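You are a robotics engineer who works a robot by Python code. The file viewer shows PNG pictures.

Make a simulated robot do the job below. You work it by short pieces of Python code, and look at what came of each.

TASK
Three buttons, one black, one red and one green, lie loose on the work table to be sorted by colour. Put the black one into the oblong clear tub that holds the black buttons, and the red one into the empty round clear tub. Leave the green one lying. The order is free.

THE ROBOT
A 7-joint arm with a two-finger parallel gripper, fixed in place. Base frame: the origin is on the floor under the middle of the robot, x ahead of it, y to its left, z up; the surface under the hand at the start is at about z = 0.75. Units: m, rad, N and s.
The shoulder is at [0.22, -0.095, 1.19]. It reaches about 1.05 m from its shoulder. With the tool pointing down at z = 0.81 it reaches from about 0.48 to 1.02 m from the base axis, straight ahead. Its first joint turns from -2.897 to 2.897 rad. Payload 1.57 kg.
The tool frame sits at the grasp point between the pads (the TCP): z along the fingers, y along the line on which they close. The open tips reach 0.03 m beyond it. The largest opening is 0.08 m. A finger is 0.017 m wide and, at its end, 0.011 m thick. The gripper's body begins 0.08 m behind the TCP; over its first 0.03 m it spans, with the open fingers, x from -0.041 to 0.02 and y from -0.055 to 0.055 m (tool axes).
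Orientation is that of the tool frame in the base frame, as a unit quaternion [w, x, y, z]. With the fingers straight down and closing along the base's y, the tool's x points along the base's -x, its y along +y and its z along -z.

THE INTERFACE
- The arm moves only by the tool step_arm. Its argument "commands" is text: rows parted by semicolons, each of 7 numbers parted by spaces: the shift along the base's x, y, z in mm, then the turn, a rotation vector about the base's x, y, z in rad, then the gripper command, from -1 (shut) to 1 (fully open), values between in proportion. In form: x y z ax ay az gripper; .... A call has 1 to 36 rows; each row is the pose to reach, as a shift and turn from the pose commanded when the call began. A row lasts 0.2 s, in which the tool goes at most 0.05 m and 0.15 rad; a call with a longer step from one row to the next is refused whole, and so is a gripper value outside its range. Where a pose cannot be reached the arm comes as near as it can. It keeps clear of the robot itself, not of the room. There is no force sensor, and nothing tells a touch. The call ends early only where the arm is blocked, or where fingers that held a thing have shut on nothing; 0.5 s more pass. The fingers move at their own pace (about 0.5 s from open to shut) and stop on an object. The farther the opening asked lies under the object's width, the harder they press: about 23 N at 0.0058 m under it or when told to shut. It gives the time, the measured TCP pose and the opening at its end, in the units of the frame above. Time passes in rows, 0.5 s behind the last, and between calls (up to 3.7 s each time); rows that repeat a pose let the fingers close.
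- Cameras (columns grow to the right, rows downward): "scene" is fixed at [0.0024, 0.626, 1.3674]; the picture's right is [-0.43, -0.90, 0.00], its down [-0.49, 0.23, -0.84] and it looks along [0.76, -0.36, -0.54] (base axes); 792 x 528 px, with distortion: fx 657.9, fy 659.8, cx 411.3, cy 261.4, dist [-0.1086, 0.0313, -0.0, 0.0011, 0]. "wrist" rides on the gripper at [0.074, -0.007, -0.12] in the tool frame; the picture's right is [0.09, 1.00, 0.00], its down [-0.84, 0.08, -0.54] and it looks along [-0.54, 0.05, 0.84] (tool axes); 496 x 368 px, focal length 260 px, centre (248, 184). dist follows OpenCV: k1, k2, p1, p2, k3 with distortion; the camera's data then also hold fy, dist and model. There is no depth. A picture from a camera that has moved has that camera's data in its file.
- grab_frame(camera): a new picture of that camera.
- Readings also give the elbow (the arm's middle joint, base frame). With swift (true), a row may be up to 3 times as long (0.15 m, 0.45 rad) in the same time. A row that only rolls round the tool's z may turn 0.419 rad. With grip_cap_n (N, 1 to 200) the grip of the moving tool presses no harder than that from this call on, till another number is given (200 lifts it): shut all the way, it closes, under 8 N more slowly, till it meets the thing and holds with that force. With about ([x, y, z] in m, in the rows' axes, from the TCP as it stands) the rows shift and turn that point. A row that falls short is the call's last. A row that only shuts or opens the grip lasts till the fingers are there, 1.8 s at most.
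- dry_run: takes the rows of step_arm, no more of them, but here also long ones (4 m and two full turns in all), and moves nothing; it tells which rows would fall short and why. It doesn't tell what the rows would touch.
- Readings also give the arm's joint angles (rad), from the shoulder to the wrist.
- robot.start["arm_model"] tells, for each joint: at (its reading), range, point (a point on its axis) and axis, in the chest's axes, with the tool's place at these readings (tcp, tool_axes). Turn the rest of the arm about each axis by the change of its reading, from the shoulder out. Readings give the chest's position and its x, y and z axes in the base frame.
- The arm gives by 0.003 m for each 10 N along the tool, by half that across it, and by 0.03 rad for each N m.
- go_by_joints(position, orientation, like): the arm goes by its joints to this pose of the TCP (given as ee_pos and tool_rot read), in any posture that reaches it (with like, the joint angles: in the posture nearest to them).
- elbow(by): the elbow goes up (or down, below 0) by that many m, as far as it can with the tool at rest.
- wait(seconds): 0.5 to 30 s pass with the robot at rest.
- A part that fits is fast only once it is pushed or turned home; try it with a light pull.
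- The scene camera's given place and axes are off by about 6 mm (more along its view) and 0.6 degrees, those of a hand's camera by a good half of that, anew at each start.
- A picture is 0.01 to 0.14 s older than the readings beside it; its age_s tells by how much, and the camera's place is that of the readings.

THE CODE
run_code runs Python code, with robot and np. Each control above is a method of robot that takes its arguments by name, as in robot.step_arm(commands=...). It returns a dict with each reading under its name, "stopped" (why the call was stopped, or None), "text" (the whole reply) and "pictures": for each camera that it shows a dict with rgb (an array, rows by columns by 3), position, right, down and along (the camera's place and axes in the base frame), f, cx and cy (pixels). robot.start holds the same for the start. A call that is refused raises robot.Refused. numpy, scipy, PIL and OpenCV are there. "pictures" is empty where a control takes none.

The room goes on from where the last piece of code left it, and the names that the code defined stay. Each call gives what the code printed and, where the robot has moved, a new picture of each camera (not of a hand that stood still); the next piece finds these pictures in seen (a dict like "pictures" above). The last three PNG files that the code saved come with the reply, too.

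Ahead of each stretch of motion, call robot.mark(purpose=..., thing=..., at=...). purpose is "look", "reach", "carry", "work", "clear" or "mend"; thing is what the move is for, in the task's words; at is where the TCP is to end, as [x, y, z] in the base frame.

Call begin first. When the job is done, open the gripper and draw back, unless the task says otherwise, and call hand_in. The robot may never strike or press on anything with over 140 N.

Request:
begin()

```text
The code runs in /workdir/runs/start0.
time_s: 0.0
ee_pos: [0.5913, 0.1538, 1.0925]
tool_rot: [-0.001, 0.0, 1.0, 0.0]
finger_gap: 0.0798
joint angles: [-0.586, 0.311, 0.005, 2.149, -0.209, 0.792, 0.387]
elbow: [0.3622, -0.0021, 1.5909]
chest position: [0.2203, 0.0006, 1.1893]
chest axes: [[1.0, 0.0004, -0.0009], [-0.0004, 1.0, 0.0001], [0.0009, -0.0001, 1.0]]
at 0 s; pictures: scene, wrist
```

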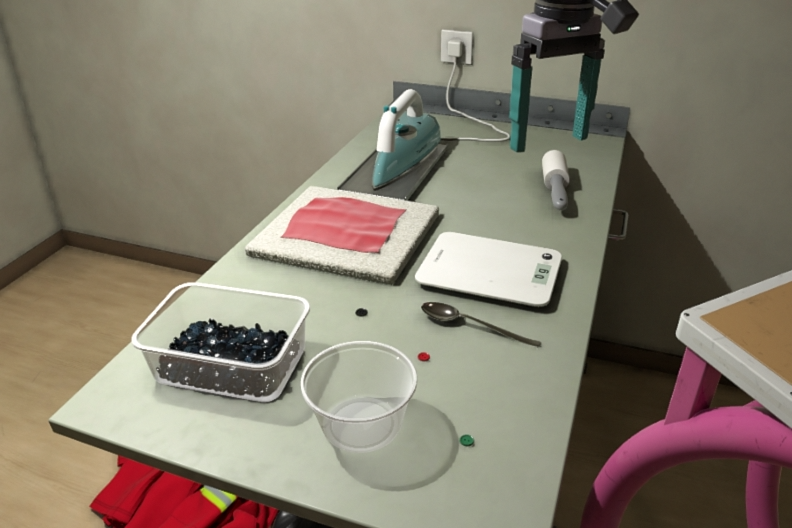

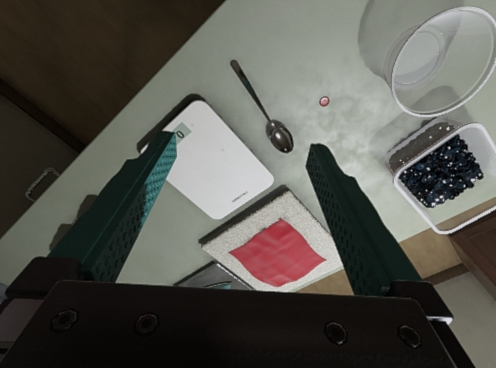

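```python
import cv2
from PIL import Image
st=robot.start
print({k:v for k,v in st.items() if k!='pictures'})
P=st['pictures']
for c in P:
    print(c,{k:v for k,v in P[c].items() if k!='rgb'})
def crop(p,box,name,s=5):
    im=Image.fromarray(p['rgb']).crop(box)
    im.resize((im.width*s,im.height*s),Image.BICUBIC).save(name)
crop(P['scene'],(280,280,520,480),'a.png',5)
crop(P['wrist'],(0,0,496,368),'b.png',3)
crop(P['scene'],(110,260,330,420),'c.png',5)
```

```text
{'stopped': None, 'text': 'time_s: 0.0\nee_pos: [0.5913, 0.1538, 1.0925]\ntool_rot: [-0.001, 0.0, 1.0, 0.0]\nfinger_gap: 0.0798\njoint angles: [-0.586, 0.311, 0.005, 2.149, -0.209, 0.792, 0.387]\nelbow: [0.3622, -0.0021, 1.5909]\nchest position: [0.2203, 0.0006, 1.1893]\nchest axes: [[1.0, 0.0004, -0.0009], [-0.0004, 1.0, 0.0001], [0.0009, -0.0001, 1.0]]', 'time_s': 0.0, 'ee_pos': [0.5913, 0.1538, 1.0925], 'tool_rot': [-0.001, 0.0, 1.0, 0.0], 'finger_gap': 0.0798, 'joint angles': [-0.586, 0.311, 0.005, 2.149, -0.209, 0.792, 0.387], 'elbow': [0.3622, -0.0021, 1.5909], 'chest position': [0.2203, 0.0006, 1.1893], 'chest axes': [[1.0, 0.0004, -0.0009], [-0.0004, 1.0, 0.0001], [0.0009, -0.0001, 1.0]], 'arm_model': {'at': [-0.58713, 0.31049, 0.00559, 2.1492, -0.20909, 0.79308, 0.38799], 'range': [[-2.86234, 2.86234], [-1.46608, 2.05949], [-2.56563, 2.56563], [0.03491, 2.56563], [-2.86234, 2.86234], [-2.86234, 2.86234], [-3.00197, 3.00197]], 'point': [[-0.0009, -0.0949, -0.1493], [-0.001, -0.0949, 0.0007], [0.032, -0.0729, 0.1248], [0.1412, 0.0002, 0.4022], [0.2318, 0.0613, 0.3321], [0.3688, 0.1539, 0.1288], [0.3688, 0.1538, 0.0588]], 'axis': [[0.0009, -0.0001, -1.0], [-0.554, 0.8325, -0.0005], [0.2535, 0.1693, 0.9524], [-0.5584, 0.8295, 0.0012], [0.5228, 0.3531, -0.7759], [-0.3273, 0.8015, -0.5005], [0.0008, 0.0,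 -1.0]], 'slides': [False, False, False, False, False, False, False], 'tcp': [0.369, 0.1538, -0.0962], 'tool_axes': [[-1.0, -0.0002, -0.0008], [-0.0002, 1.0, 0.0], [0.0008, 0.0, -1.0]]}}
scene {'position': array([0.0024, 0.626 , 1.3674]), 'right': array([-0.4284, -0.9036,  0.    ]), 'down': array([-0.4866,  0.2307, -0.8426]), 'along': array([ 0.7614, -0.361 , -0.5385]), 'f': 657.9, 'cx': 411.3, 'cy': 261.4, 'fy': 659.8, 'dist': array([-0.1086,  0.0313, -0.    ,  0.0011,  0.    ]), 'model': 'radial', 'age_s': 0.036}
wrist {'position': array([0.5175, 0.1478, 1.2127]), 'right': array([-0.0922,  0.9957, -0.0012]), 'down': array([0.8375, 0.0783, 0.5408]), 'along': array([ 0.5385,  0.0488, -0.8412]), 'f': 259.9, 'cx': 248.0, 'cy': 184.0, 'age_s': 0.031}
at 0 s; pictures: a.png, b.png, c.png
```

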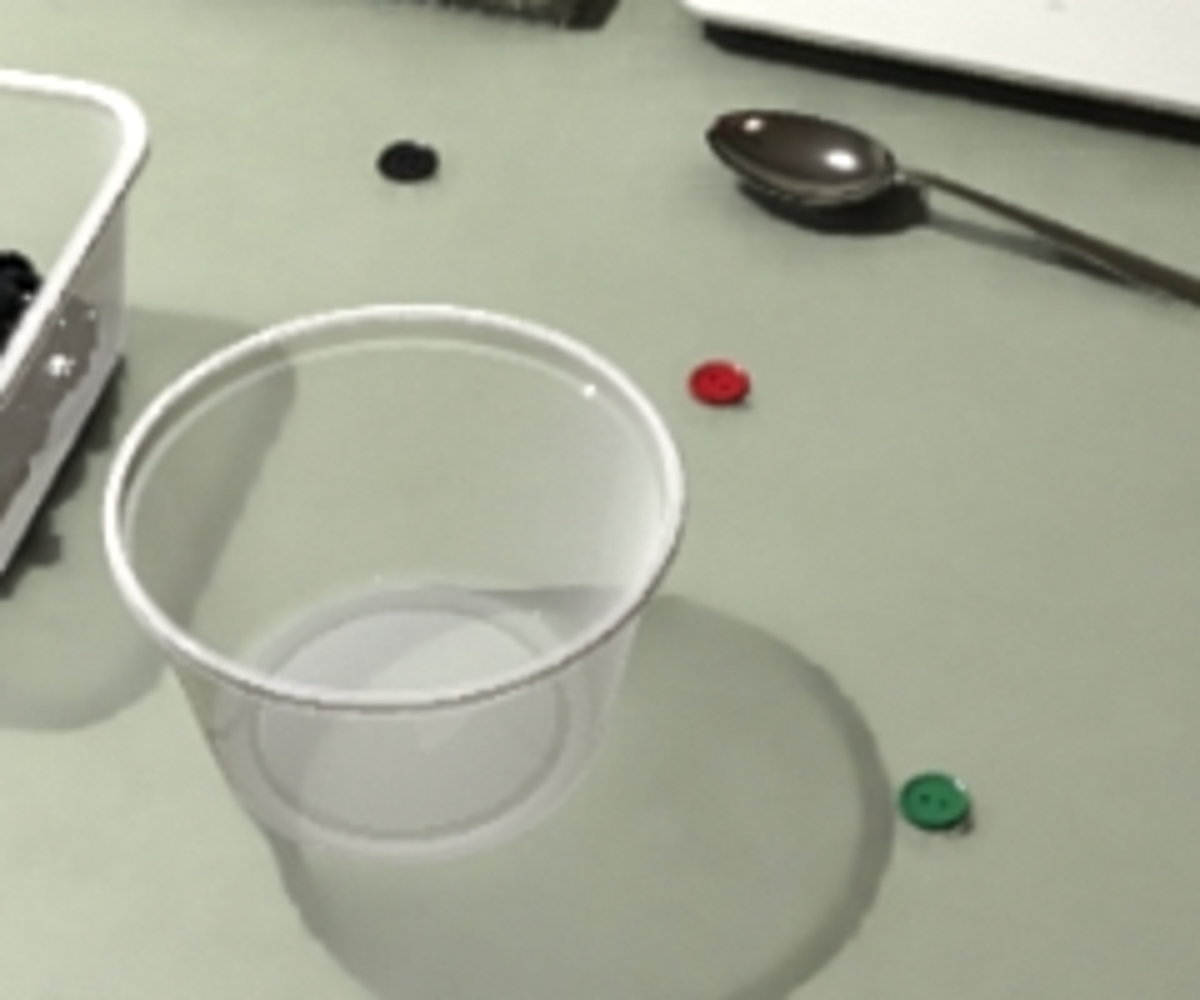

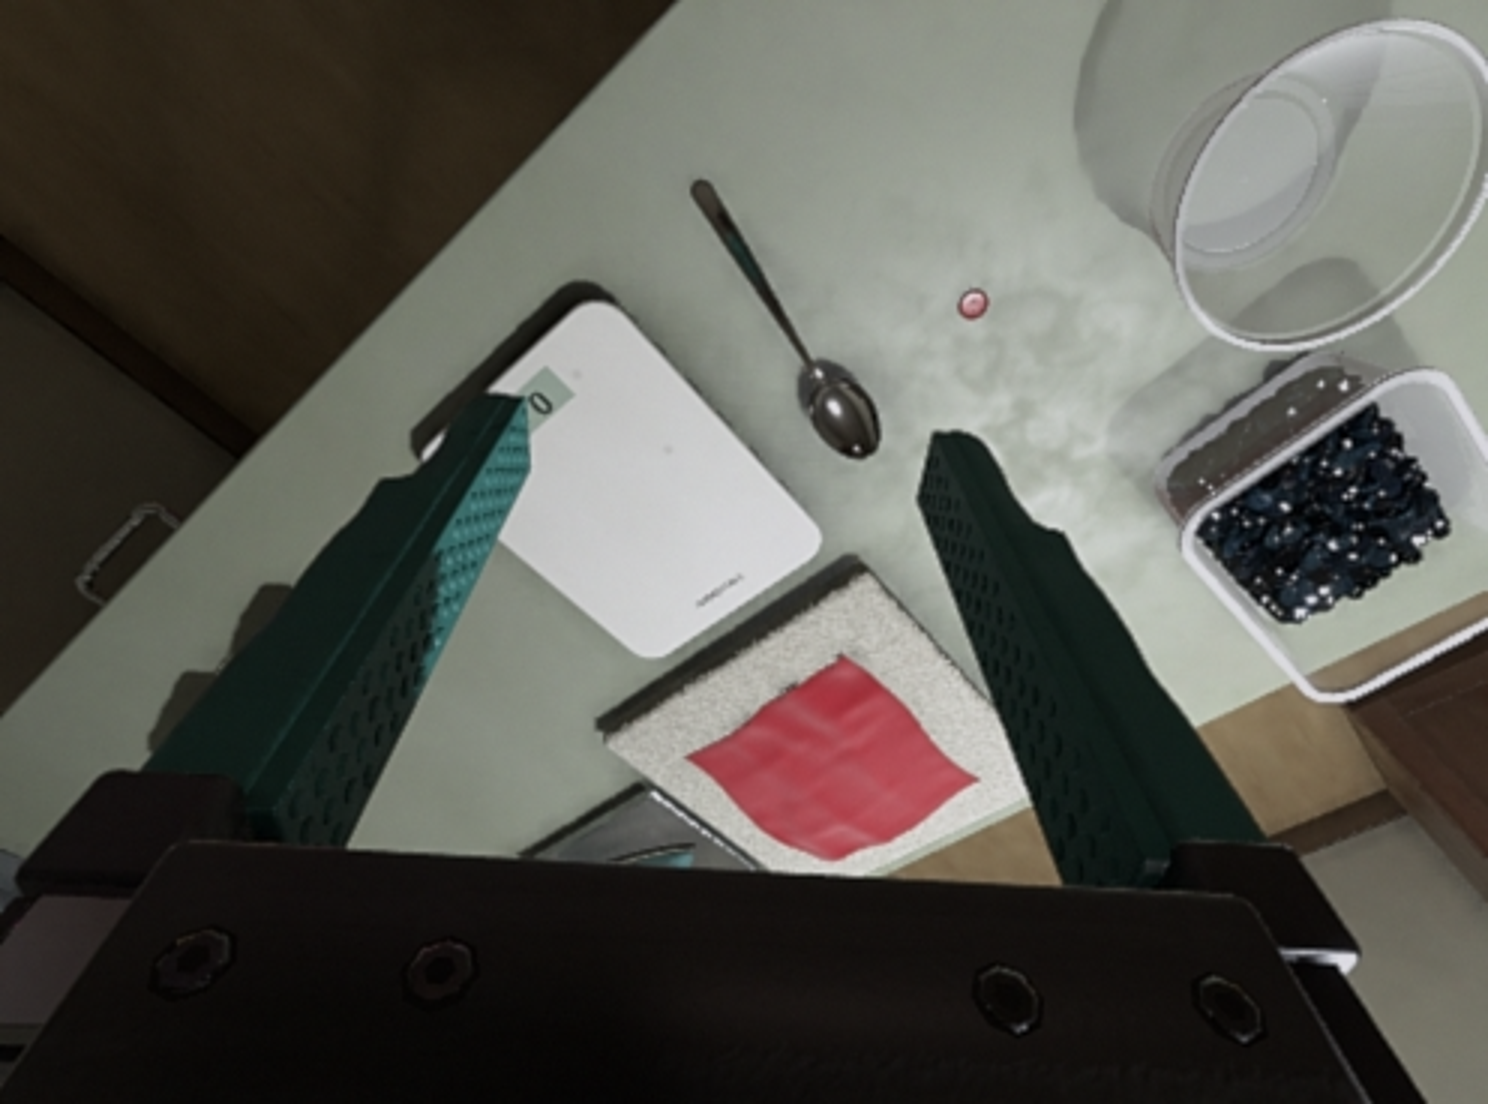

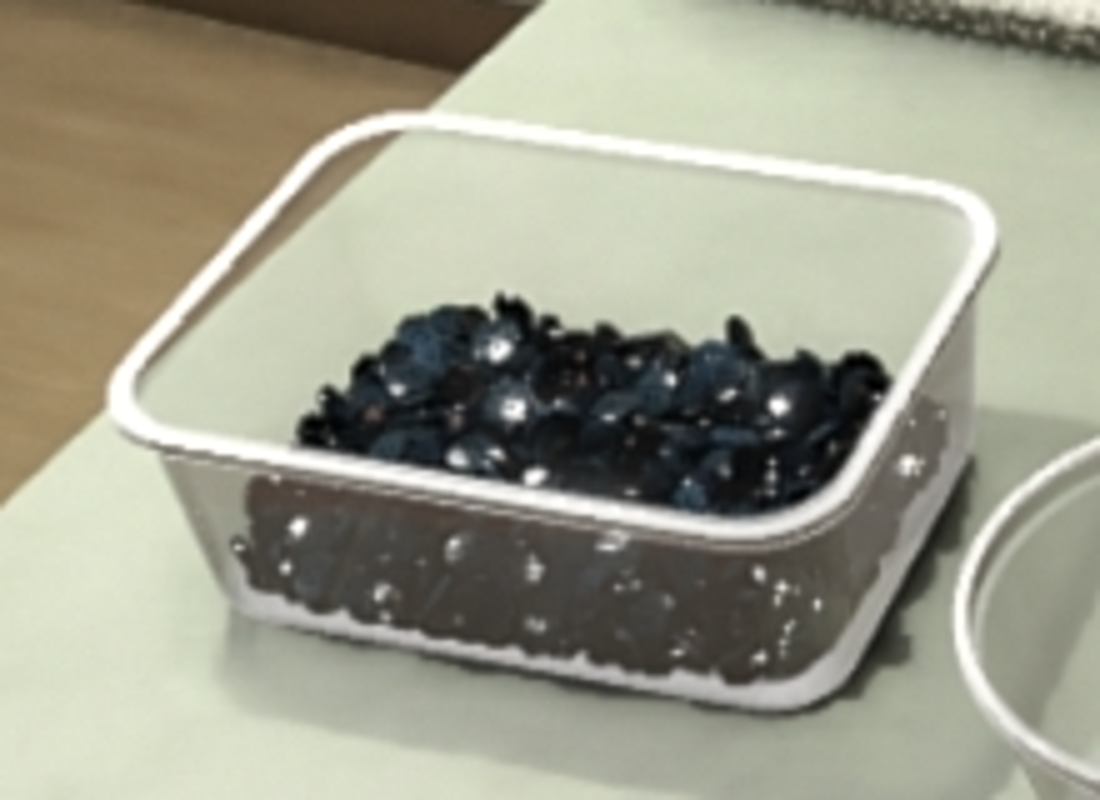

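```python
def ray(p,u,v):
    K=np.array([[p['f'],0,p['cx']],[0,p.get('fy',p['f']),p['cy']],[0,0,1.]])
    d=np.array(p.get('dist',np.zeros(5)),float)
    x,y=cv2.undistortPoints(np.array([[[u,v]]],float),K,d)[0,0]
    r=x*np.array(p['right'])+y*np.array(p['down'])+np.array(p['along'])
    return np.array(p['position']),r/np.linalg.norm(r)
def onz(p,u,v,z):
    o,r=ray(p,u,v); return o+r*(z-o[2])/r[2]
def tri(rs):
    A=np.zeros((3,3));b=np.zeros(3)
    for o,r in rs:
        M=np.eye(3)-np.outer(r,r);A+=M;b+=M@o
    x=np.linalg.solve(A,b)
    return x,[round(float(np.linalg.norm(np.cross(x-o,r))),4) for o,r in rs]
def proj(p,X):
    K=np.array([[p['f'],0,p['cx']],[0,p.get('fy',p['f']),p['cy']],[0,0,1.]])
    d=np.array(p.get('dist',np.zeros(5)),float)
    R=np.array([p['right'],p['down'],p['along']])
    Xc=(np.atleast_2d(X)-p['position'])@R.T
    return cv2.projectPoints(Xc,np.zeros(3),np.zeros(3),K,d)[0][:,0]
np.set_printoptions(precision=4,suppress=True)
S,W=P['scene'],P['wrist']
print('red',tri([ray(S,423.4,356.3),ray(W,324,100.7)]))
print('spoon handle end',tri([ray(S,541,344),ray(W,232,60)]))
print('spoon tip',tri([ray(S,421,306),ray(W,288,152)]))
for n,uv in dict(red=(423.4,356.3),black=(361.2,311.9),green=(466.6,439.8),roundbottom=(361.5,424),sp1=(541,344),sp2=(421,306)).items():
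    print(n,onz(S,*uv,0.752))
for z in (0.81,0.82,0.83,0.84,0.85):
    a=np.array([onz(S,280+u/5,280+v/5,z) for u,v in [(106,510),(685,490),(410,305),(380,714)]])
    b=np.array([onz(W,u/3,v/3,z) for u,v in [(1174,250),(1270,350),(1400,17),(1260,80),(1420,275)]])
    def circ(a):
        A=np.c_[2*a[:,:2],np.ones(len(a))];s=np.linalg.lstsq(A,(a[:,:2]**2).sum(1),rcond=None)[0]
        return s[:2],np.sqrt(s[2]+s[0]**2+s[1]**2)
    print(z,circ(a),circ(b))
for z in (0.81,0.82):
    print(np.array([onz(S,110+u/5,260+v/5,z) for u,v in [(118,420),(370,120),(980,205),(800,530)]]))
    print(np.array([onz(W,u/3,v/3,z) for u,v in [(1322,697),(1188,540),(1440,373)]]))
```

```text
red (array([0.6354, 0.2986, 0.7474]), [0.0085, 0.0085])
spoon handle end (array([0.5835, 0.1329, 0.7525]), [0.0081, 0.0081])
spoon tip (array([0.7392, 0.2518, 0.7512]), [0.0088, 0.0088])
red [0.6396 0.3049 0.752 ]
black [0.7746 0.346  0.752 ]
green [0.4769 0.3259 0.752 ]
roundbottom [0.5566 0.4328 0.752 ]
sp1 [0.5898 0.1381 0.752 ]
sp2 [0.7487 0.2553 0.752 ]
0.81 (array([0.5753, 0.4256]), np.float64(0.07231311410927452)) (array([0.5516, 0.4291]), np.float64(0.07067409902459619))
0.82 (array([0.5651, 0.4292]), np.float64(0.07101578518732592)) (array([0.5508, 0.4221]), np.float64(0.06891909284072222))
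0.83 (array([0.5548, 0.4328]), np.float64(0.06971845626537654)) (array([0.55  , 0.4152]), np.float64(0.067164086656848))
0.84 (array([0.5445, 0.4364]), np.float64(0.06842112734343588)) (array([0.5491, 0.4082]), np.float64(0.06540908047297607))
0.85 (array([0.5342, 0.44  ]), np.float64(0.06712379842149015)) (array([0.5483, 0.4012]), np.float64(0.0636540742891003))
[[0.7648 0.6765 0.81  ]
 [0.8807 0.5903 0.81  ]
 [0.76   0.435  0.81  ]
 [0.6453 0.5197 0.81  ]]
[[0.8574 0.5831 0.81  ]
 [0.7416 0.4389 0.81  ]
 [0.6275 0.531  0.81  ]]
[[0.7512 0.6756 0.82  ]
 [0.8649 0.591  0.82  ]
 [0.7464 0.4384 0.82  ]
 [0.6338 0.5216 0.82  ]]
[[0.849  0.5723 0.82  ]
 [0.736  0.4317 0.82  ]
 [0.6247 0.5215 0.82  ]]
at 0 s; pictures: none, as the robot has not moved
```

```python
from scipy.spatial.transform import Rotation as Rot
from PIL import ImageDraw
def Rq(q): return Rot.from_quat([q[1],q[2],q[3],q[0]]).as_matrix()
def overlay(p,pts,box,name,s=6):
    im=Image.fromarray(p['rgb']).crop(box);im=im.resize((im.width*s,im.height*s),Image.BICUBIC)
    d=ImageDraw.Draw(im)
    for u,v in proj(p,np.array(pts)):
        x=(u+.5-box[0])*s;y=(v+.5-box[1])*s
        d.ellipse([x-3,y-3,x+3,y+3],outline=(255,255,0))
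    im.save(name)
def tips(r):
    R=Rq(r['tool_rot']);t=np.array(r['ee_pos']);g=r['finger_gap']/2
    return [t+R@np.array([sx*0.0085,sy*(g+k),0.03]) for sx in(-1,1) for sy in(-1,1) for k in (0,0.011)]
overlay(W,tips(st),(130,110,370,210),'a.png',6)
overlay(S,tips(st),(490,60,620,170),'b.png',9)
print(proj(W,np.array(tips(st))))
p0=np.array(st['ee_pos'])
for tgt in [(0.637,0.30,0.78),(0.557,0.428,0.80),(0.77,0.345,0.78),(0.748,0.555,0.87),(0.748,0.555,0.83),(0.73,0.53,0.83),(0.72,0.515,0.83)]:
    d=(np.array(tgt)-p0)*1000
    print(tgt,robot.dry_run(commands=f"{d[0]} {d[1]} {d[2]} 0 0 0 0")['text'])
```

```text
[[184.7046 160.907 ]
 [167.6048 159.5046]
 [305.5762 170.8202]
 [321.812  172.1518]
 [183.6165 136.4557]
 [165.5271 134.89  ]
 [311.2942 147.5066]
 [328.4191 148.9888]]
(0.637, 0.3, 0.78) every row is in reach
(0.557, 0.428, 0.8) every row is in reach
(0.77, 0.345, 0.78) every row is in reach
(0.748, 0.555, 0.87) would fall short: row 1 (row 1: the arm is stretched; short by 0.019 m and 0.0 rad; no clear posture reaches the last pose from here; it does with the tool turned by [0.524, 0.0, 0.0] rad about the base axes)
(0.748, 0.555, 0.83) would fall short: row 1 (row 1: the arm is stretched; short by 0.026 m and 0.0 rad; no clear posture reaches the last pose from here; it does with the tool turned by [0.367, -0.367, 0.0] rad about the base axes)
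(0.73, 0.53, 0.83) every row is in reach
(0.72, 0.515, 0.83) every row is in reach
at 0 s; pictures: scene, wrist, a.png, b.png
```

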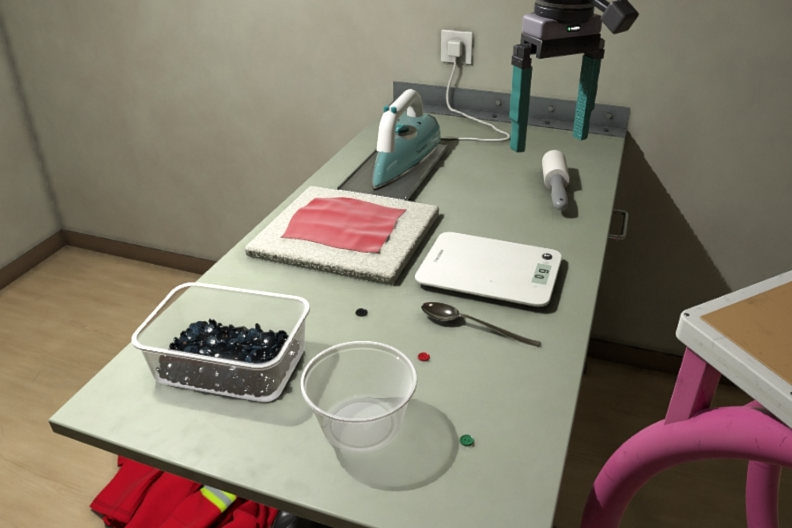

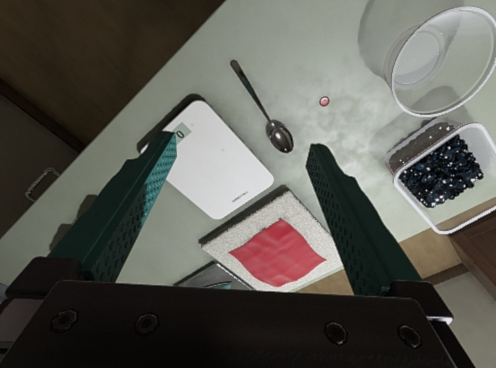

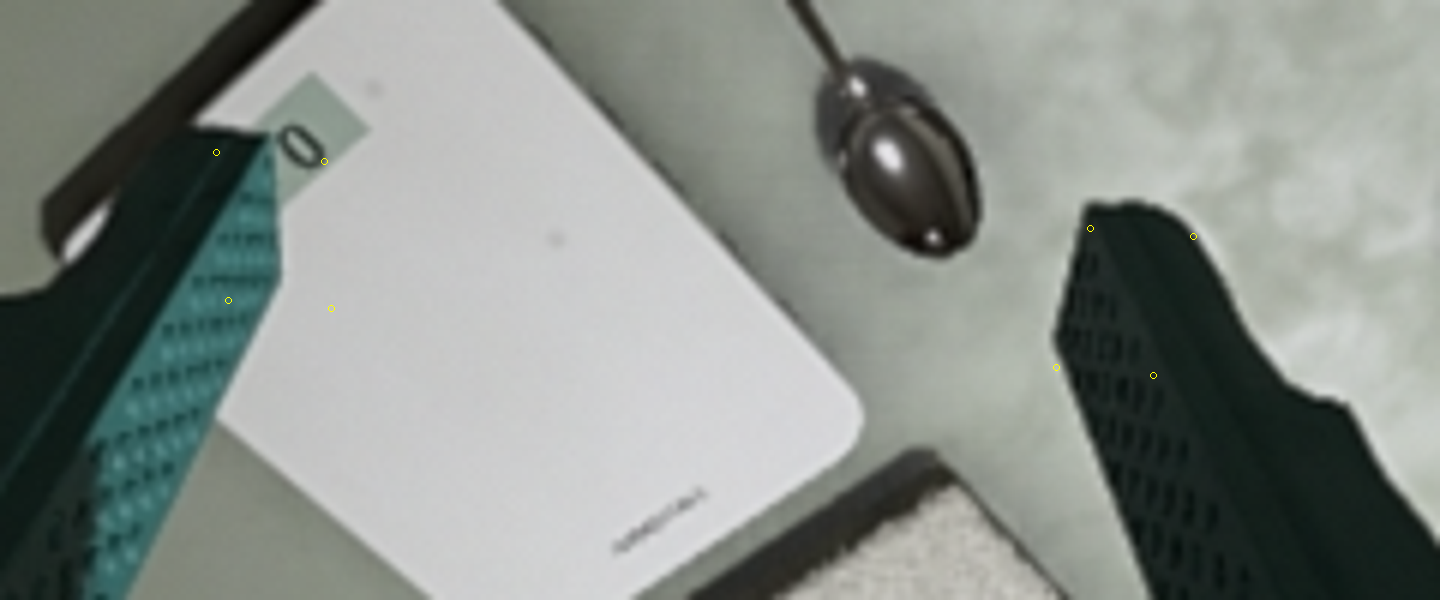

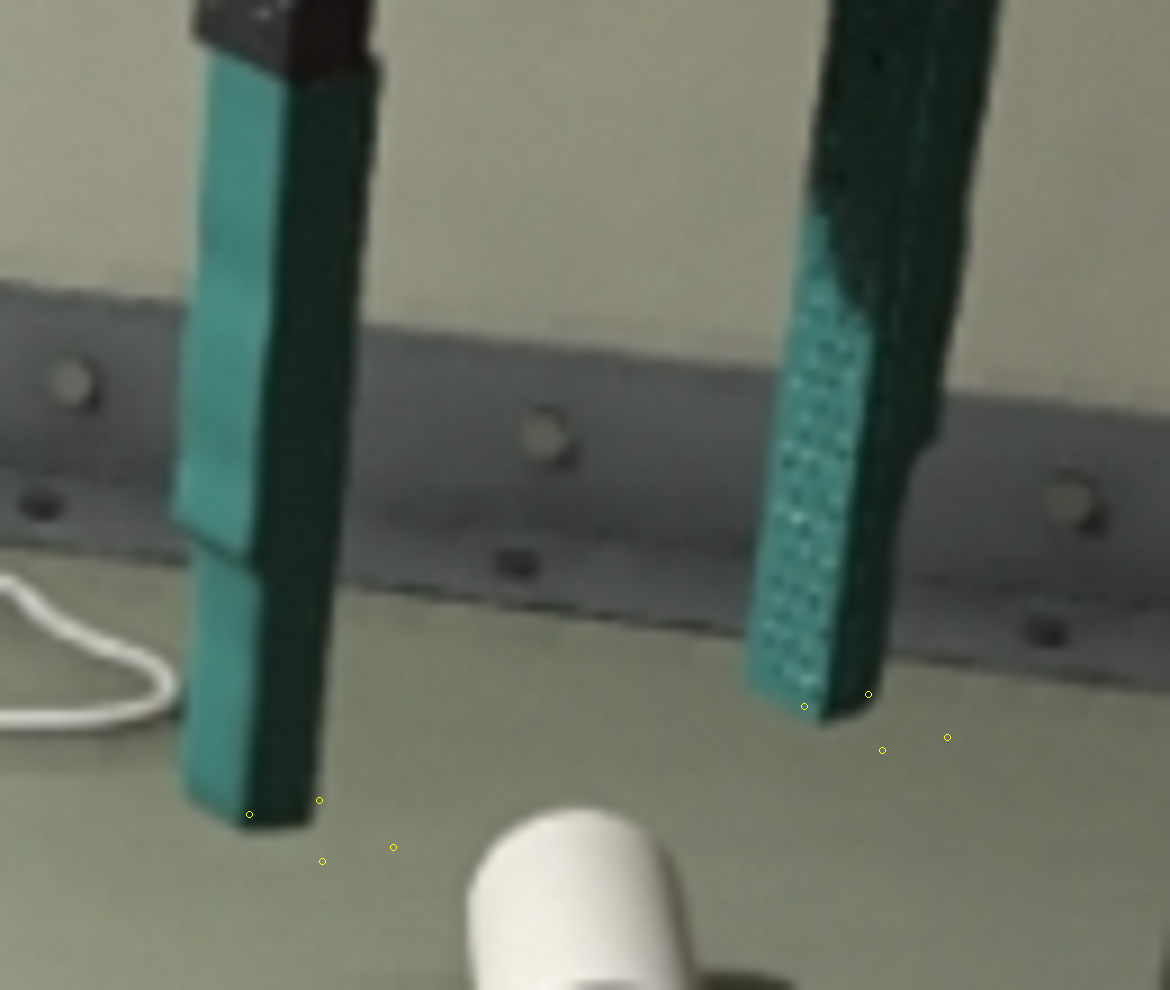

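```python
print(onz(S,423.4+7.7,356.3+3.3,0.752),onz(W,324+4.5,100.7+4.3,0.752))
cmd=np.array(st['ee_pos']); gcur=1.0
log=[dict(r=st,P=P)]
def g_of(gap): return gap/0.04-1
def run_path(pts,gs,rots=None,**kw):
    global cmd,gcur
    rows=[]
    for i,(p,g) in enumerate(zip(pts,gs)):
        d=(np.array(p)-cmd)*1000
        a=rots[i] if rots is not None else (0,0,0)
        rows.append(f"{d[0]:.2f} {d[1]:.2f} {d[2]:.2f} {a[0]:.4f} {a[1]:.4f} {a[2]:.4f} {g:.3f}")
    r=robot.step_arm(commands="; ".join(rows),**kw)
    cmd=np.array(pts[-1],float);gcur=gs[-1]
    print(r['text'],'\nstopped',r['stopped'],'cmd',cmd)
    return r
def ease(n): 
    t=np.arange(1,n+1)/n; return t*t*(3-2*t)
def bez(ctrl,n):
    ctrl=np.array(ctrl,float);ts=np.linspace(0,1,400);out=[]
    for t in ts:
        c=ctrl
        while len(c)>1:c=c[:-1]*(1-t)+c[1:]*t
        out.append(c[0])
    out=np.array(out);L=np.r_[0,np.cumsum(np.linalg.norm(np.diff(out,axis=0),axis=1))]
    s=ease(n)*L[-1]
    return np.array([np.interp(s,L,out[:,k]) for k in range(3)]).T
def snap(r):
    Pn={c:robot.grab_frame(camera=c)['pictures'][c] for c in('scene','wrist')}
    log.append(dict(r=r,P=Pn));return Pn
robot.mark(purpose="reach",thing="red button",at=[0.63,0.298,0.781])
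tg=np.array([0.63,0.298,0.84])
pts=bez([cmd,[0.63,0.298,0.97],tg],12)
r=run_path(pts,1+(g_of(0.036)-1)*ease(12))
P1=snap(r)
overlay(P1['wrist'],tips(r),(170,70,330,200),'a.png',8)
overlay(P1['scene'],tips(r),(360,260,490,380),'b.png',9)
```

```text
[0.6286 0.2982 0.752 ] [0.6345 0.3005 0.752 ]
time_s: 3.5
ee_pos: [0.6288, 0.2995, 0.8411]
tool_rot: [0.0, 0.001, 1.0, -0.002]
finger_gap: 0.0364
joint angles: [-0.77, 0.96, -0.002, 1.78, -0.126, 0.466, 0.658]
elbow: [0.4929, 0.1678, 1.4048]
joints allow a turn about the tool's z of: [3.491, -4.363]
chest position: [0.2204, 0.0011, 1.1893]
chest axes: [[1.0, 0.0, -0.0009], [0.0, 1.0, -0.0004], [0.0009, 0.0004, 1.0]] 
stopped None cmd [0.63  0.298 0.84 ]
at 4 s; pictures: scene, wrist, a.png, b.png
```

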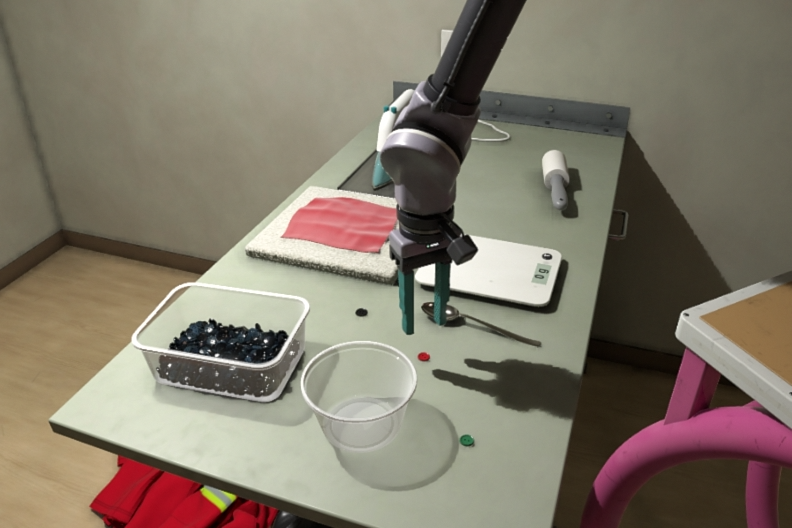

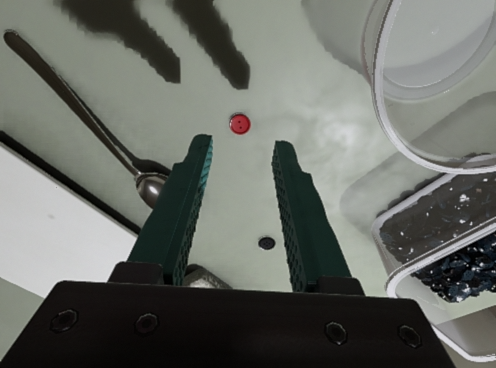

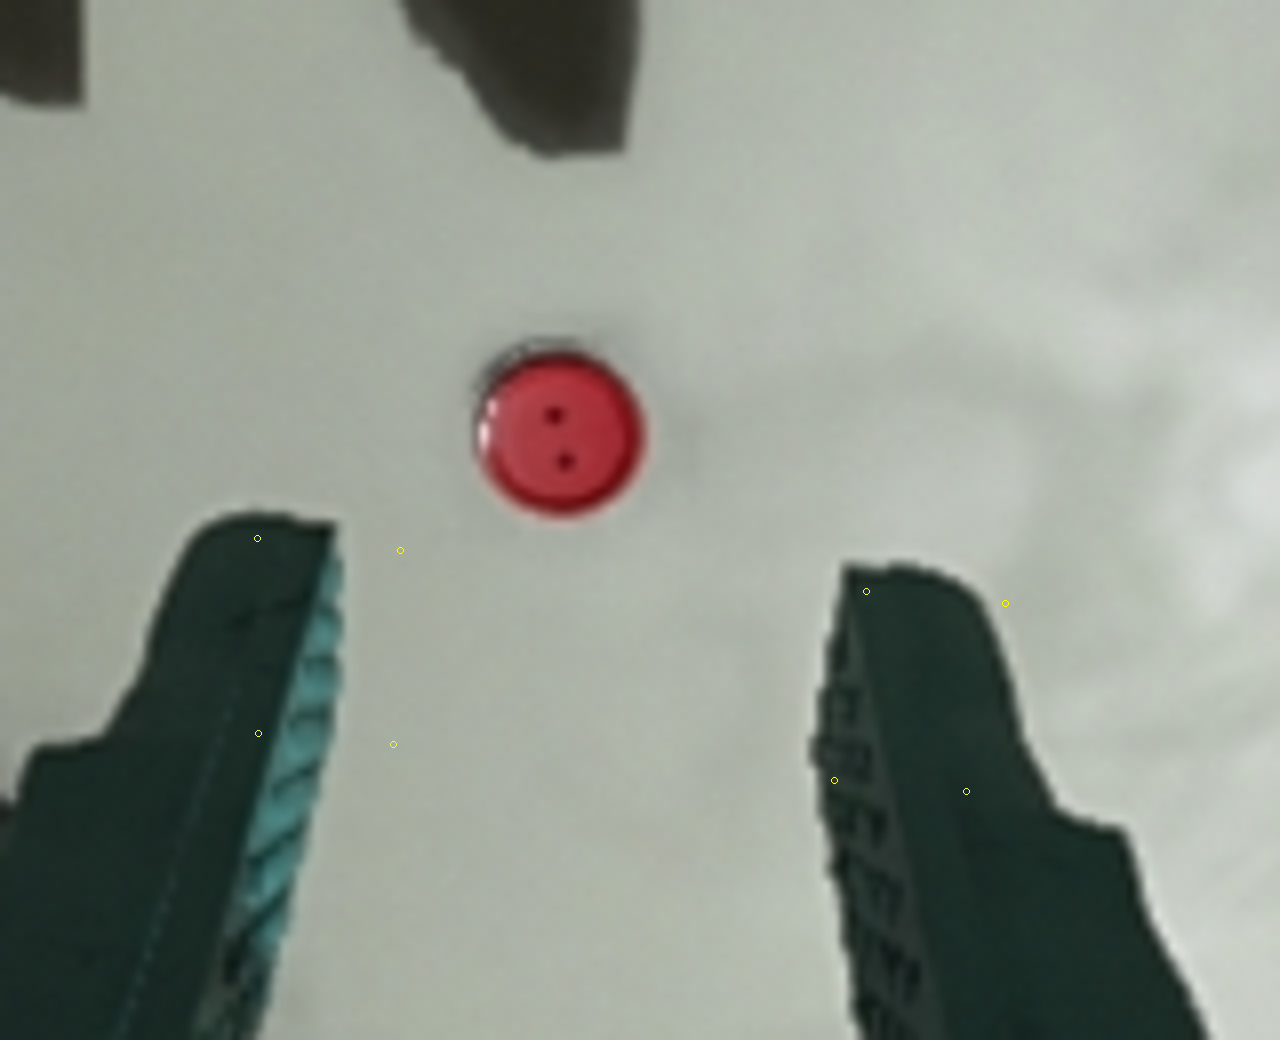

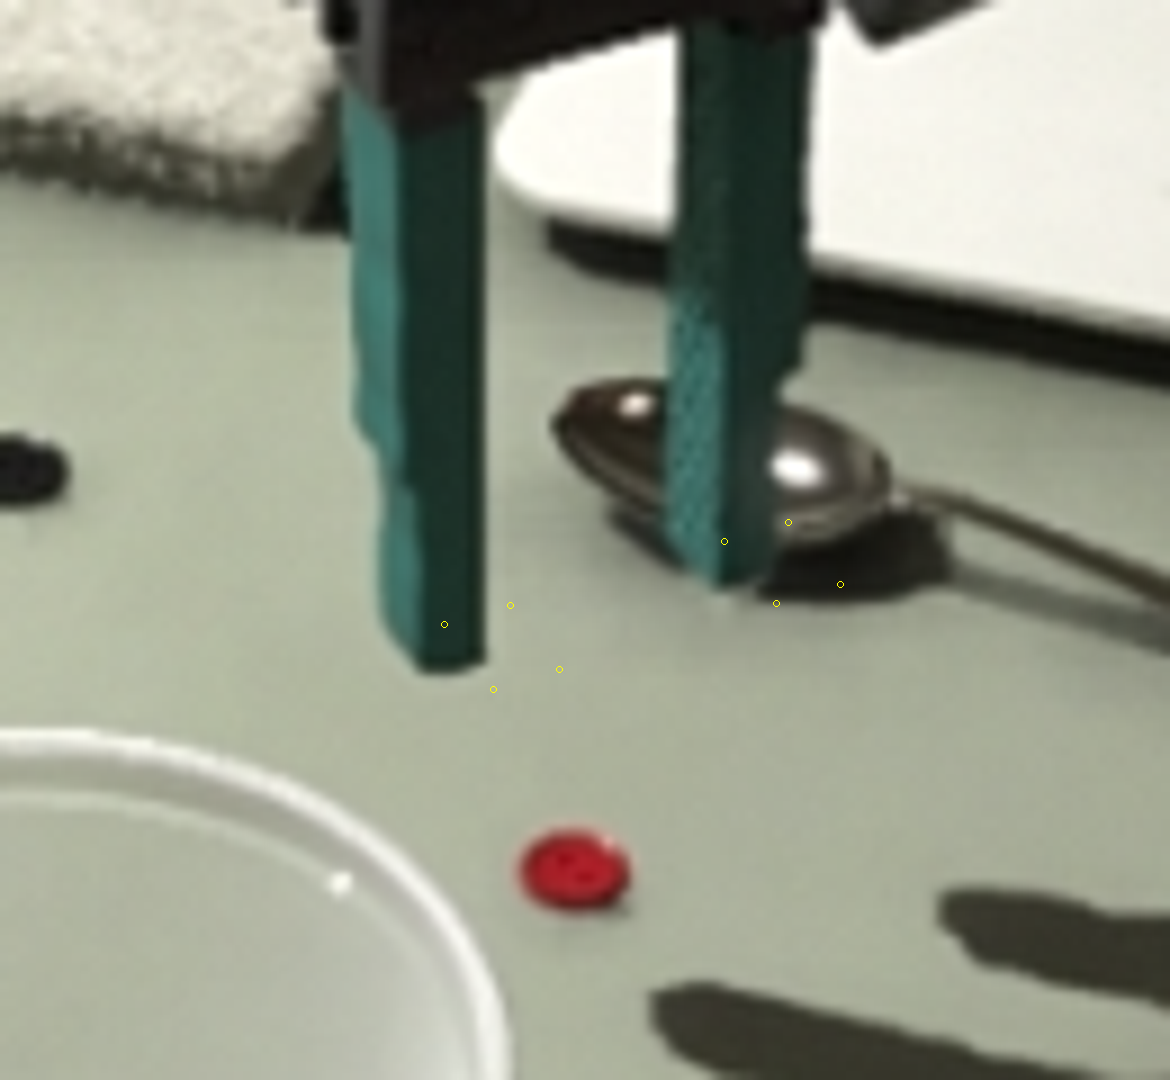

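```python
from scipy.optimize import least_squares
def cp(box,s,x,y): return (box[0]+x/s-.5,box[1]+y/s-.5)
def blob(p,uv,rad,kind):
    im=p['rgb'].astype(float);u,v=int(round(uv[0])),int(round(uv[1]))
    sub=im[v-rad:v+rad+1,u-rad:u+rad+1]
    up=cv2.resize(sub,None,fx=8,fy=8,interpolation=cv2.INTER_CUBIC)
    if kind=='red': f=(up[...,0]-up[...,1]); m=f>0.4*np.percentile(f,97)
    else:
        f=up.mean(2); m=f<(np.percentile(f,5)+np.percentile(f,75))/2
    n,lab=cv2.connectedComponents(m.astype(np.uint8)); 
    k=np.bincount(lab[lab>0]).argmax(); m=(lab==k).astype(np.uint8)
    c=max(cv2.findContours(m,cv2.RETR_EXTERNAL,cv2.CHAIN_APPROX_NONE)[0],key=len)
    (x,y),(a,b),an=cv2.fitEllipse(c)
    return (u-rad+(x+.5)/8-.5,v-rad+(y+.5)/8-.5),(a/8,b/8)
print(blob(P1['wrist'],(239.5,124),16,'red'),blob(P1['wrist'],(266,243),13,'black'),blob(S,(423,356),10,'red'),blob(S,(361,312),10,'black'),blob(W,(324,101),9,'red'))
tipobs=[(0,'wrist',1,-1,cp((130,110),6,272,133)),(0,'wrist',-1,-1,cp((130,110),6,281,277)),(0,'wrist',1,1,cp((130,110),6,1087,203)),(0,'wrist',-1,1,cp((130,110),6,1054,342)),
(0,'scene',1,1,cp((490,60),9,315,822)),(0,'scene',1,-1,cp((490,60),9,822,722)),(0,'scene',-1,-1,cp((490,60),9,745,682)),
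(1,'wrist',1,-1,cp((170,70),8,336,522)),(1,'wrist',1,1,cp((170,70),8,846,565)),(1,'wrist',-1,1,cp((170,70),8,811,755)),
(1,'scene',1,1,cp((360,260),9,487,661)),(1,'scene',1,-1,cp((360,260),9,720,589))]
ptobs={'red':[(0,'scene',blob(S,(423,356),10,'red')[0],.4),(0,'wrist',(323.7,100.6),.4),(1,'wrist',(239.5,124),.5)],
'black':[(0,'scene',blob(S,(361,312),10,'black')[0],.4),(1,'wrist',blob(P1['wrist'],(266,243),13,'black')[0],.5)],
'spend':[(0,'scene',(541,344),1.5),(0,'wrist',(232,59.5),1),(1,'wrist',(5,31),2)],
'sptip':[(0,'scene',(421,306.5),1.5),(0,'wrist',(288,152),1.5)]}
def camfix(i,c,x):
    p=dict(log[i]['P'][c]);d=x[0:6] if c=='scene' else x[6:12]
    R=np.array([p['right'],p['down'],p['along']]).T
    p['position']=np.array(p['position'])+R@d[:3]
    R2=R@Rot.from_rotvec(d[3:]).as_matrix()
    p['right'],p['down'],p['along']=R2.T
    return p
def BA():
    names=list(ptobs)
    x0=np.r_[np.zeros(14),np.concatenate([tri([ray(log[i]['P'][c],*uv) for i,c,uv,s in ptobs[n]])[0] for n in names])]
    def res(x):
        e=list(x[:14]/np.array([.005,.005,.01,.008,.008,.008,.003,.003,.005,.005,.005,.005,.003,.0005]))
        for i,c,sx,sy,uv in tipobs:
            r=log[i]['r'];X=np.array(r['ee_pos'])+Rq(r['tool_rot'])@np.array([sx*.0085,sy*(r['finger_gap']+x[12])/2,.03+x[13]])
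            e+=list((proj(camfix(i,c,x),X)[0]-uv)/.7)
        for k,n in enumerate(names):
            for i,c,uv,s in ptobs[n]: e+=list((proj(camfix(i,c,x),x[14+3*k:17+3*k])[0]-uv)/s)
        return np.array(e)
    so=least_squares(res,x0,x_scale=.003)
    sd=np.sqrt(np.diag(np.linalg.inv(so.jac.T@so.jac)))
    print('cal',so.x[:14]);print('res',np.round(so.fun,1))
    out={}
    for k,n in enumerate(names): out[n]=so.x[14+3*k:17+3*k];print(n,out[n],sd[14+3*k:17+3*k])
    return so.x,out
X,pt=BA()
```

```text
((239.88732719421387, 124.1888484954834), (19.91194725036621, 20.140216827392578)) ((266.45471000671387, 242.718599319458), (12.762405395507812, 16.926549911499023)) ((423.2624225616455, 356.1011142730713), (8.109498977661133, 11.694111824035645)) ((361.13983058929443, 312.15835762023926), (8.100875854492188, 12.251906394958496)) ((324.1582717895508, 101.56522178649902), (8.037397384643555, 10.521819114685059))
cal [ 0.0043  0.0033  0.0041  0.0015  0.0064  0.0034  0.0022  0.0006  0.0044
 -0.0087  0.0043  0.004   0.0024 -0.0001]
res [ 0.9  0.7  0.4  0.2  0.8  0.4  0.7  0.2  0.9 -1.7  0.9  0.8  0.8 -0.1
 -0.4  0.3 -0.1  2.2 -0.7 -0.1 -1.2  1.1  0.   0.3  0.   0.2 -0.2 -0.2
  0.4 -1.4  0.7 -1.4  1.3 -0.4  0.1  0.  -0.1  0.2  0.5  0.3  0.6  1.2
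 -0.1 -0.4 -0.4 -0.6 -0.1 -0.6 -0.2 -0.1 -0.1 -0.2  0.   0.   0.1  0.
  0.   0.1]
red [0.635  0.2961 0.7507] [0.0009 0.0005 0.0017]
black [0.7705 0.3363 0.7502] [0.0024 0.0006 0.0024]
spend [0.5831 0.1322 0.7525] [0.0013 0.0017 0.0025]
sptip [0.7356 0.2498 0.756 ] [0.0039 0.0022 0.0045]
at 4 s; pictures: none, as the robot has not moved
```

```python
robot.mark(purpose="reach",thing="red button",at=[0.635,0.296,0.780])
tg=np.array([0.6355,0.2955,0.789])
r=run_path(bez([cmd,[tg[0],tg[1],0.82],tg],5),[gcur]*5)
P2=snap(r)
overlay(camfix(2,'wrist',X),tips(r)+[pt['red']],(170,70,330,200),'a.png',8)
overlay(camfix(2,'scene',X),tips(r)+[pt['red']],(370,300,490,400),'b.png',10)
```

```text
time_s: 4.8
ee_pos: [0.6349, 0.2949, 0.7889]
tool_rot: [0.0, 0.001, 1.0, -0.003]
finger_gap: 0.0364
joint angles: [-0.757, 1.068, 0.0, 1.728, -0.11, 0.403, 0.665]
elbow: [0.5097, 0.1822, 1.3658]
joints allow a turn about the tool's z of: [3.491, -4.363]
chest position: [0.2216, 0.0002, 1.1887]
chest axes: [[1.0, 0.0, -0.001], [0.0, 1.0, -0.0005], [0.001, 0.0005, 1.0]] 
stopped None cmd [0.6355 0.2955 0.789 ]
at 5 s; pictures: scene, wrist, a.png, b.png
```

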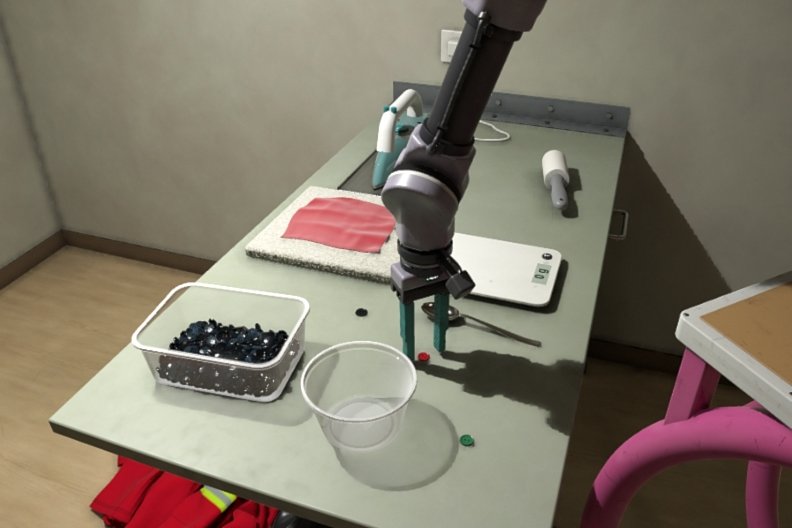

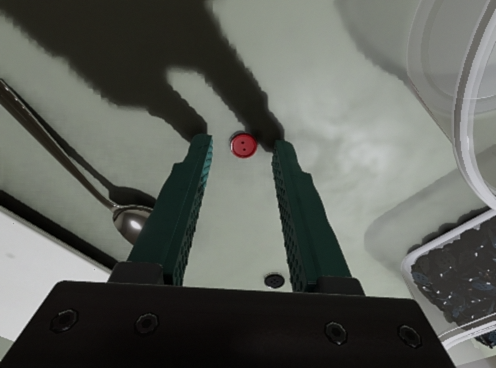

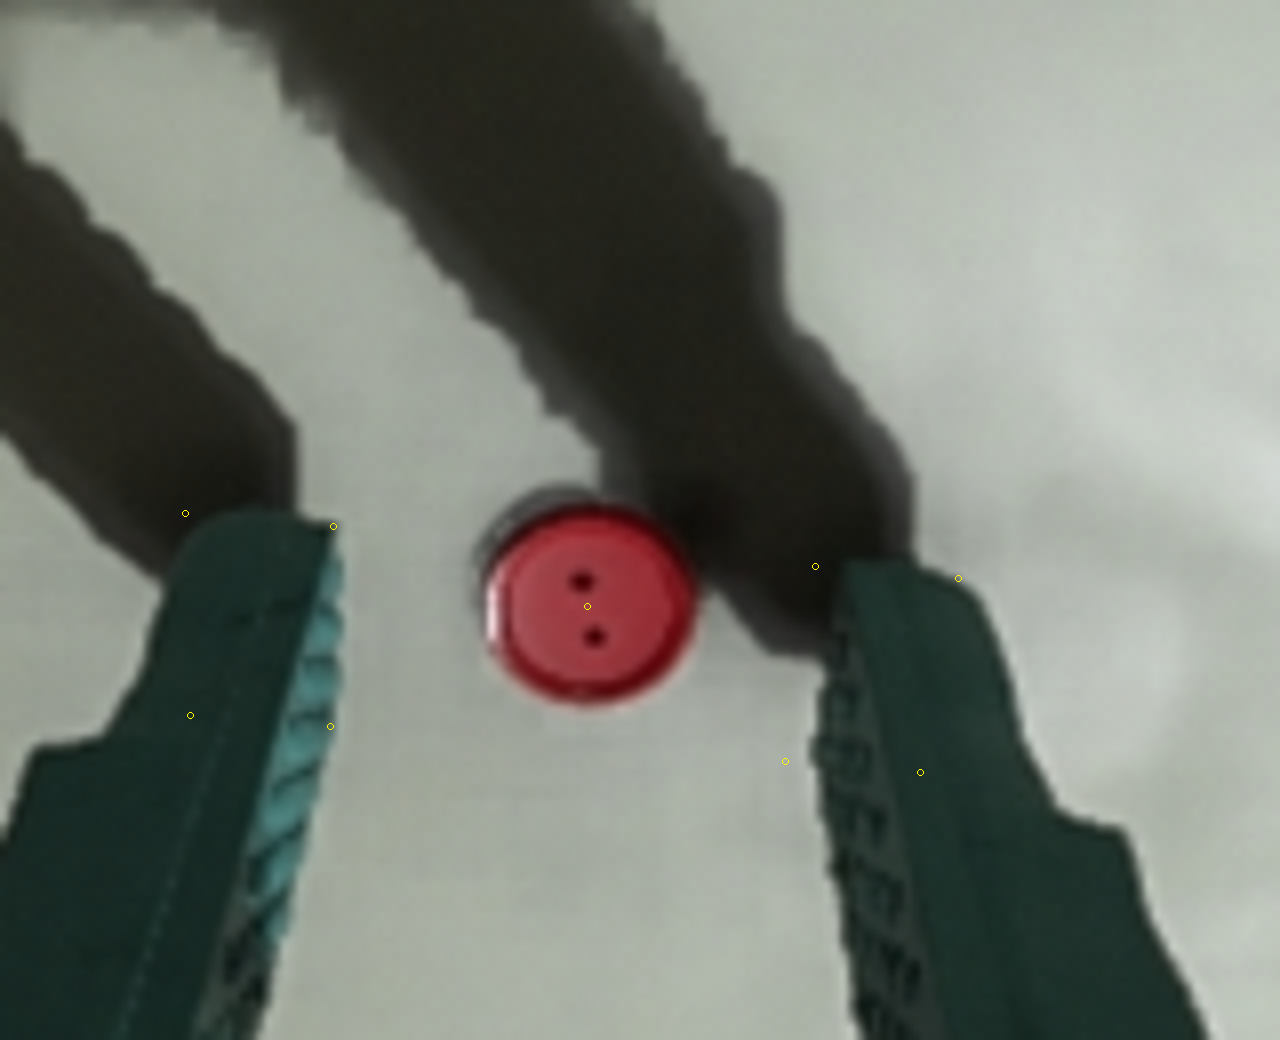

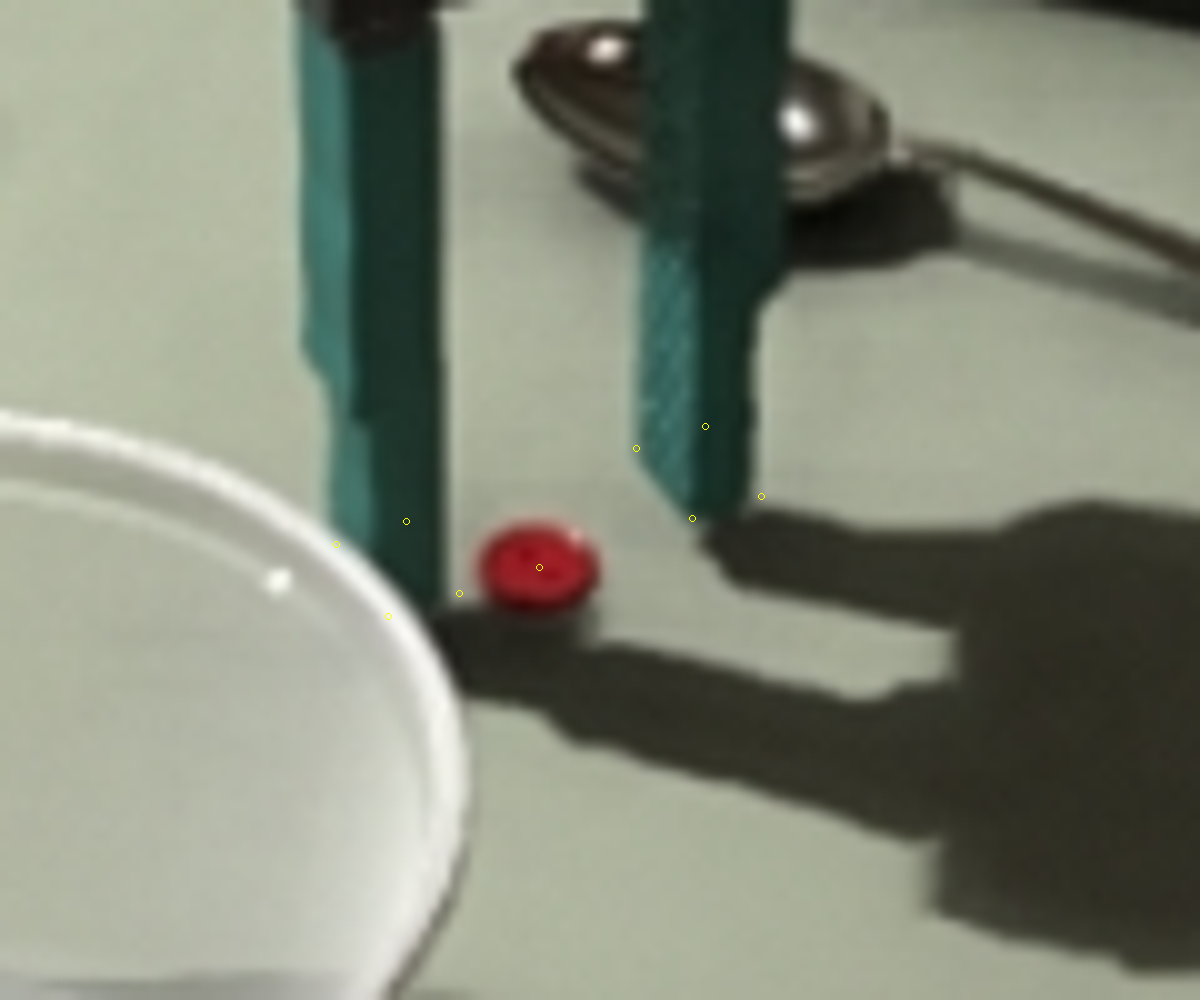

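```python
ptobs['red'].append((2,'wrist',cp((170,70),8,588.5,609),.5))
ptobs['black'].append((2,'wrist',(274.5,280.7),.8))
tipobs+= [(2,'scene',1,-1,cp((370,300),10,697,519)),(2,'scene',-1,-1,cp((370,300),10,638,455))]
X,pt=BA()
def corner(i,sx,sy):
    r=log[i]['r'];return np.array(r['ee_pos'])+Rq(r['tool_rot'])@np.array([sx*.0085,sy*(r['finger_gap']+X[12])/2,.03])
for sh in ([(1,'scene',-1,-1,(463.9,360.1)),(2,'scene',-1,-1,(439.5,353.5))],
           [(1,'wrist',-1,-1,cp((170,70),8,85,105)),(2,'wrist',1,-1,cp((170,70),8,297,428))]):
    def f(x):
        e=[]
        for i,c,sx,sy,uv in sh:
            C=corner(i,sx,sy);Q=C+np.array([x[1],x[2],-1])*(C[2]-x[0])
            e+=list(proj(camfix(i,c,X),Q)[0]-uv)
        return e
    so=least_squares(f,[.75,-.5,-.5]);print(so.x,so.fun)
w=camfix(2,'wrist',X)
print('dia',np.linalg.norm(onz(w,*cp((170,70),8,485,600),pt['red'][2]-.001)-onz(w,*cp((170,70),8,698,612),pt['red'][2]-.001)))
crop(P2['wrist'],(250,262,300,298),'a.png',18)
crop(P1['wrist'],(242,225,292,261),'b.png',18)
```

```text
cal [ 0.0039  0.0038  0.0053  0.0024  0.0072  0.0035  0.002   0.0005  0.0046
 -0.0089  0.0055  0.0039  0.0023 -0.0001]
res [ 0.8  0.8  0.5  0.3  0.9  0.4  0.7  0.2  0.9 -1.8  1.1  0.8  0.8 -0.1
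 -0.3  0.3 -0.   2.3 -0.7 -0.1 -1.2  1.2  0.1  0.3  0.   0.2 -0.2 -0.2
  0.5 -1.4  0.7 -1.4  1.2 -0.4 -0.   0.4 -0.3  0.6  0.1  0.   0.6 -0.8
  0.2  0.2  0.7  1.1 -0.1 -0.2 -0.1 -0.2 -0.2 -0.6  0.2 -0.4 -0.3 -0.2
 -0.4  0.  -0.2 -0.1 -0.1  0.   0.   0.   0.   0. ]
red [0.6348 0.2962 0.7516] [0.0007 0.0003 0.0014]
black [0.769  0.3363 0.7518] [0.002  0.0006 0.0019]
spend [0.5832 0.1325 0.7527] [0.0012 0.0016 0.0024]
sptip [0.735  0.2498 0.7571] [0.0038 0.0021 0.0043]
[ 0.7449 -0.4268 -0.5295] [-0.1226  0.0967  0.5842 -0.4401]
[ 0.7515 -0.5177 -0.5133] [ 0.3174 -0.1395 -2.0482  0.8731]
dia 0.017266180941732174
at 5 s; pictures: a.png, b.png
```

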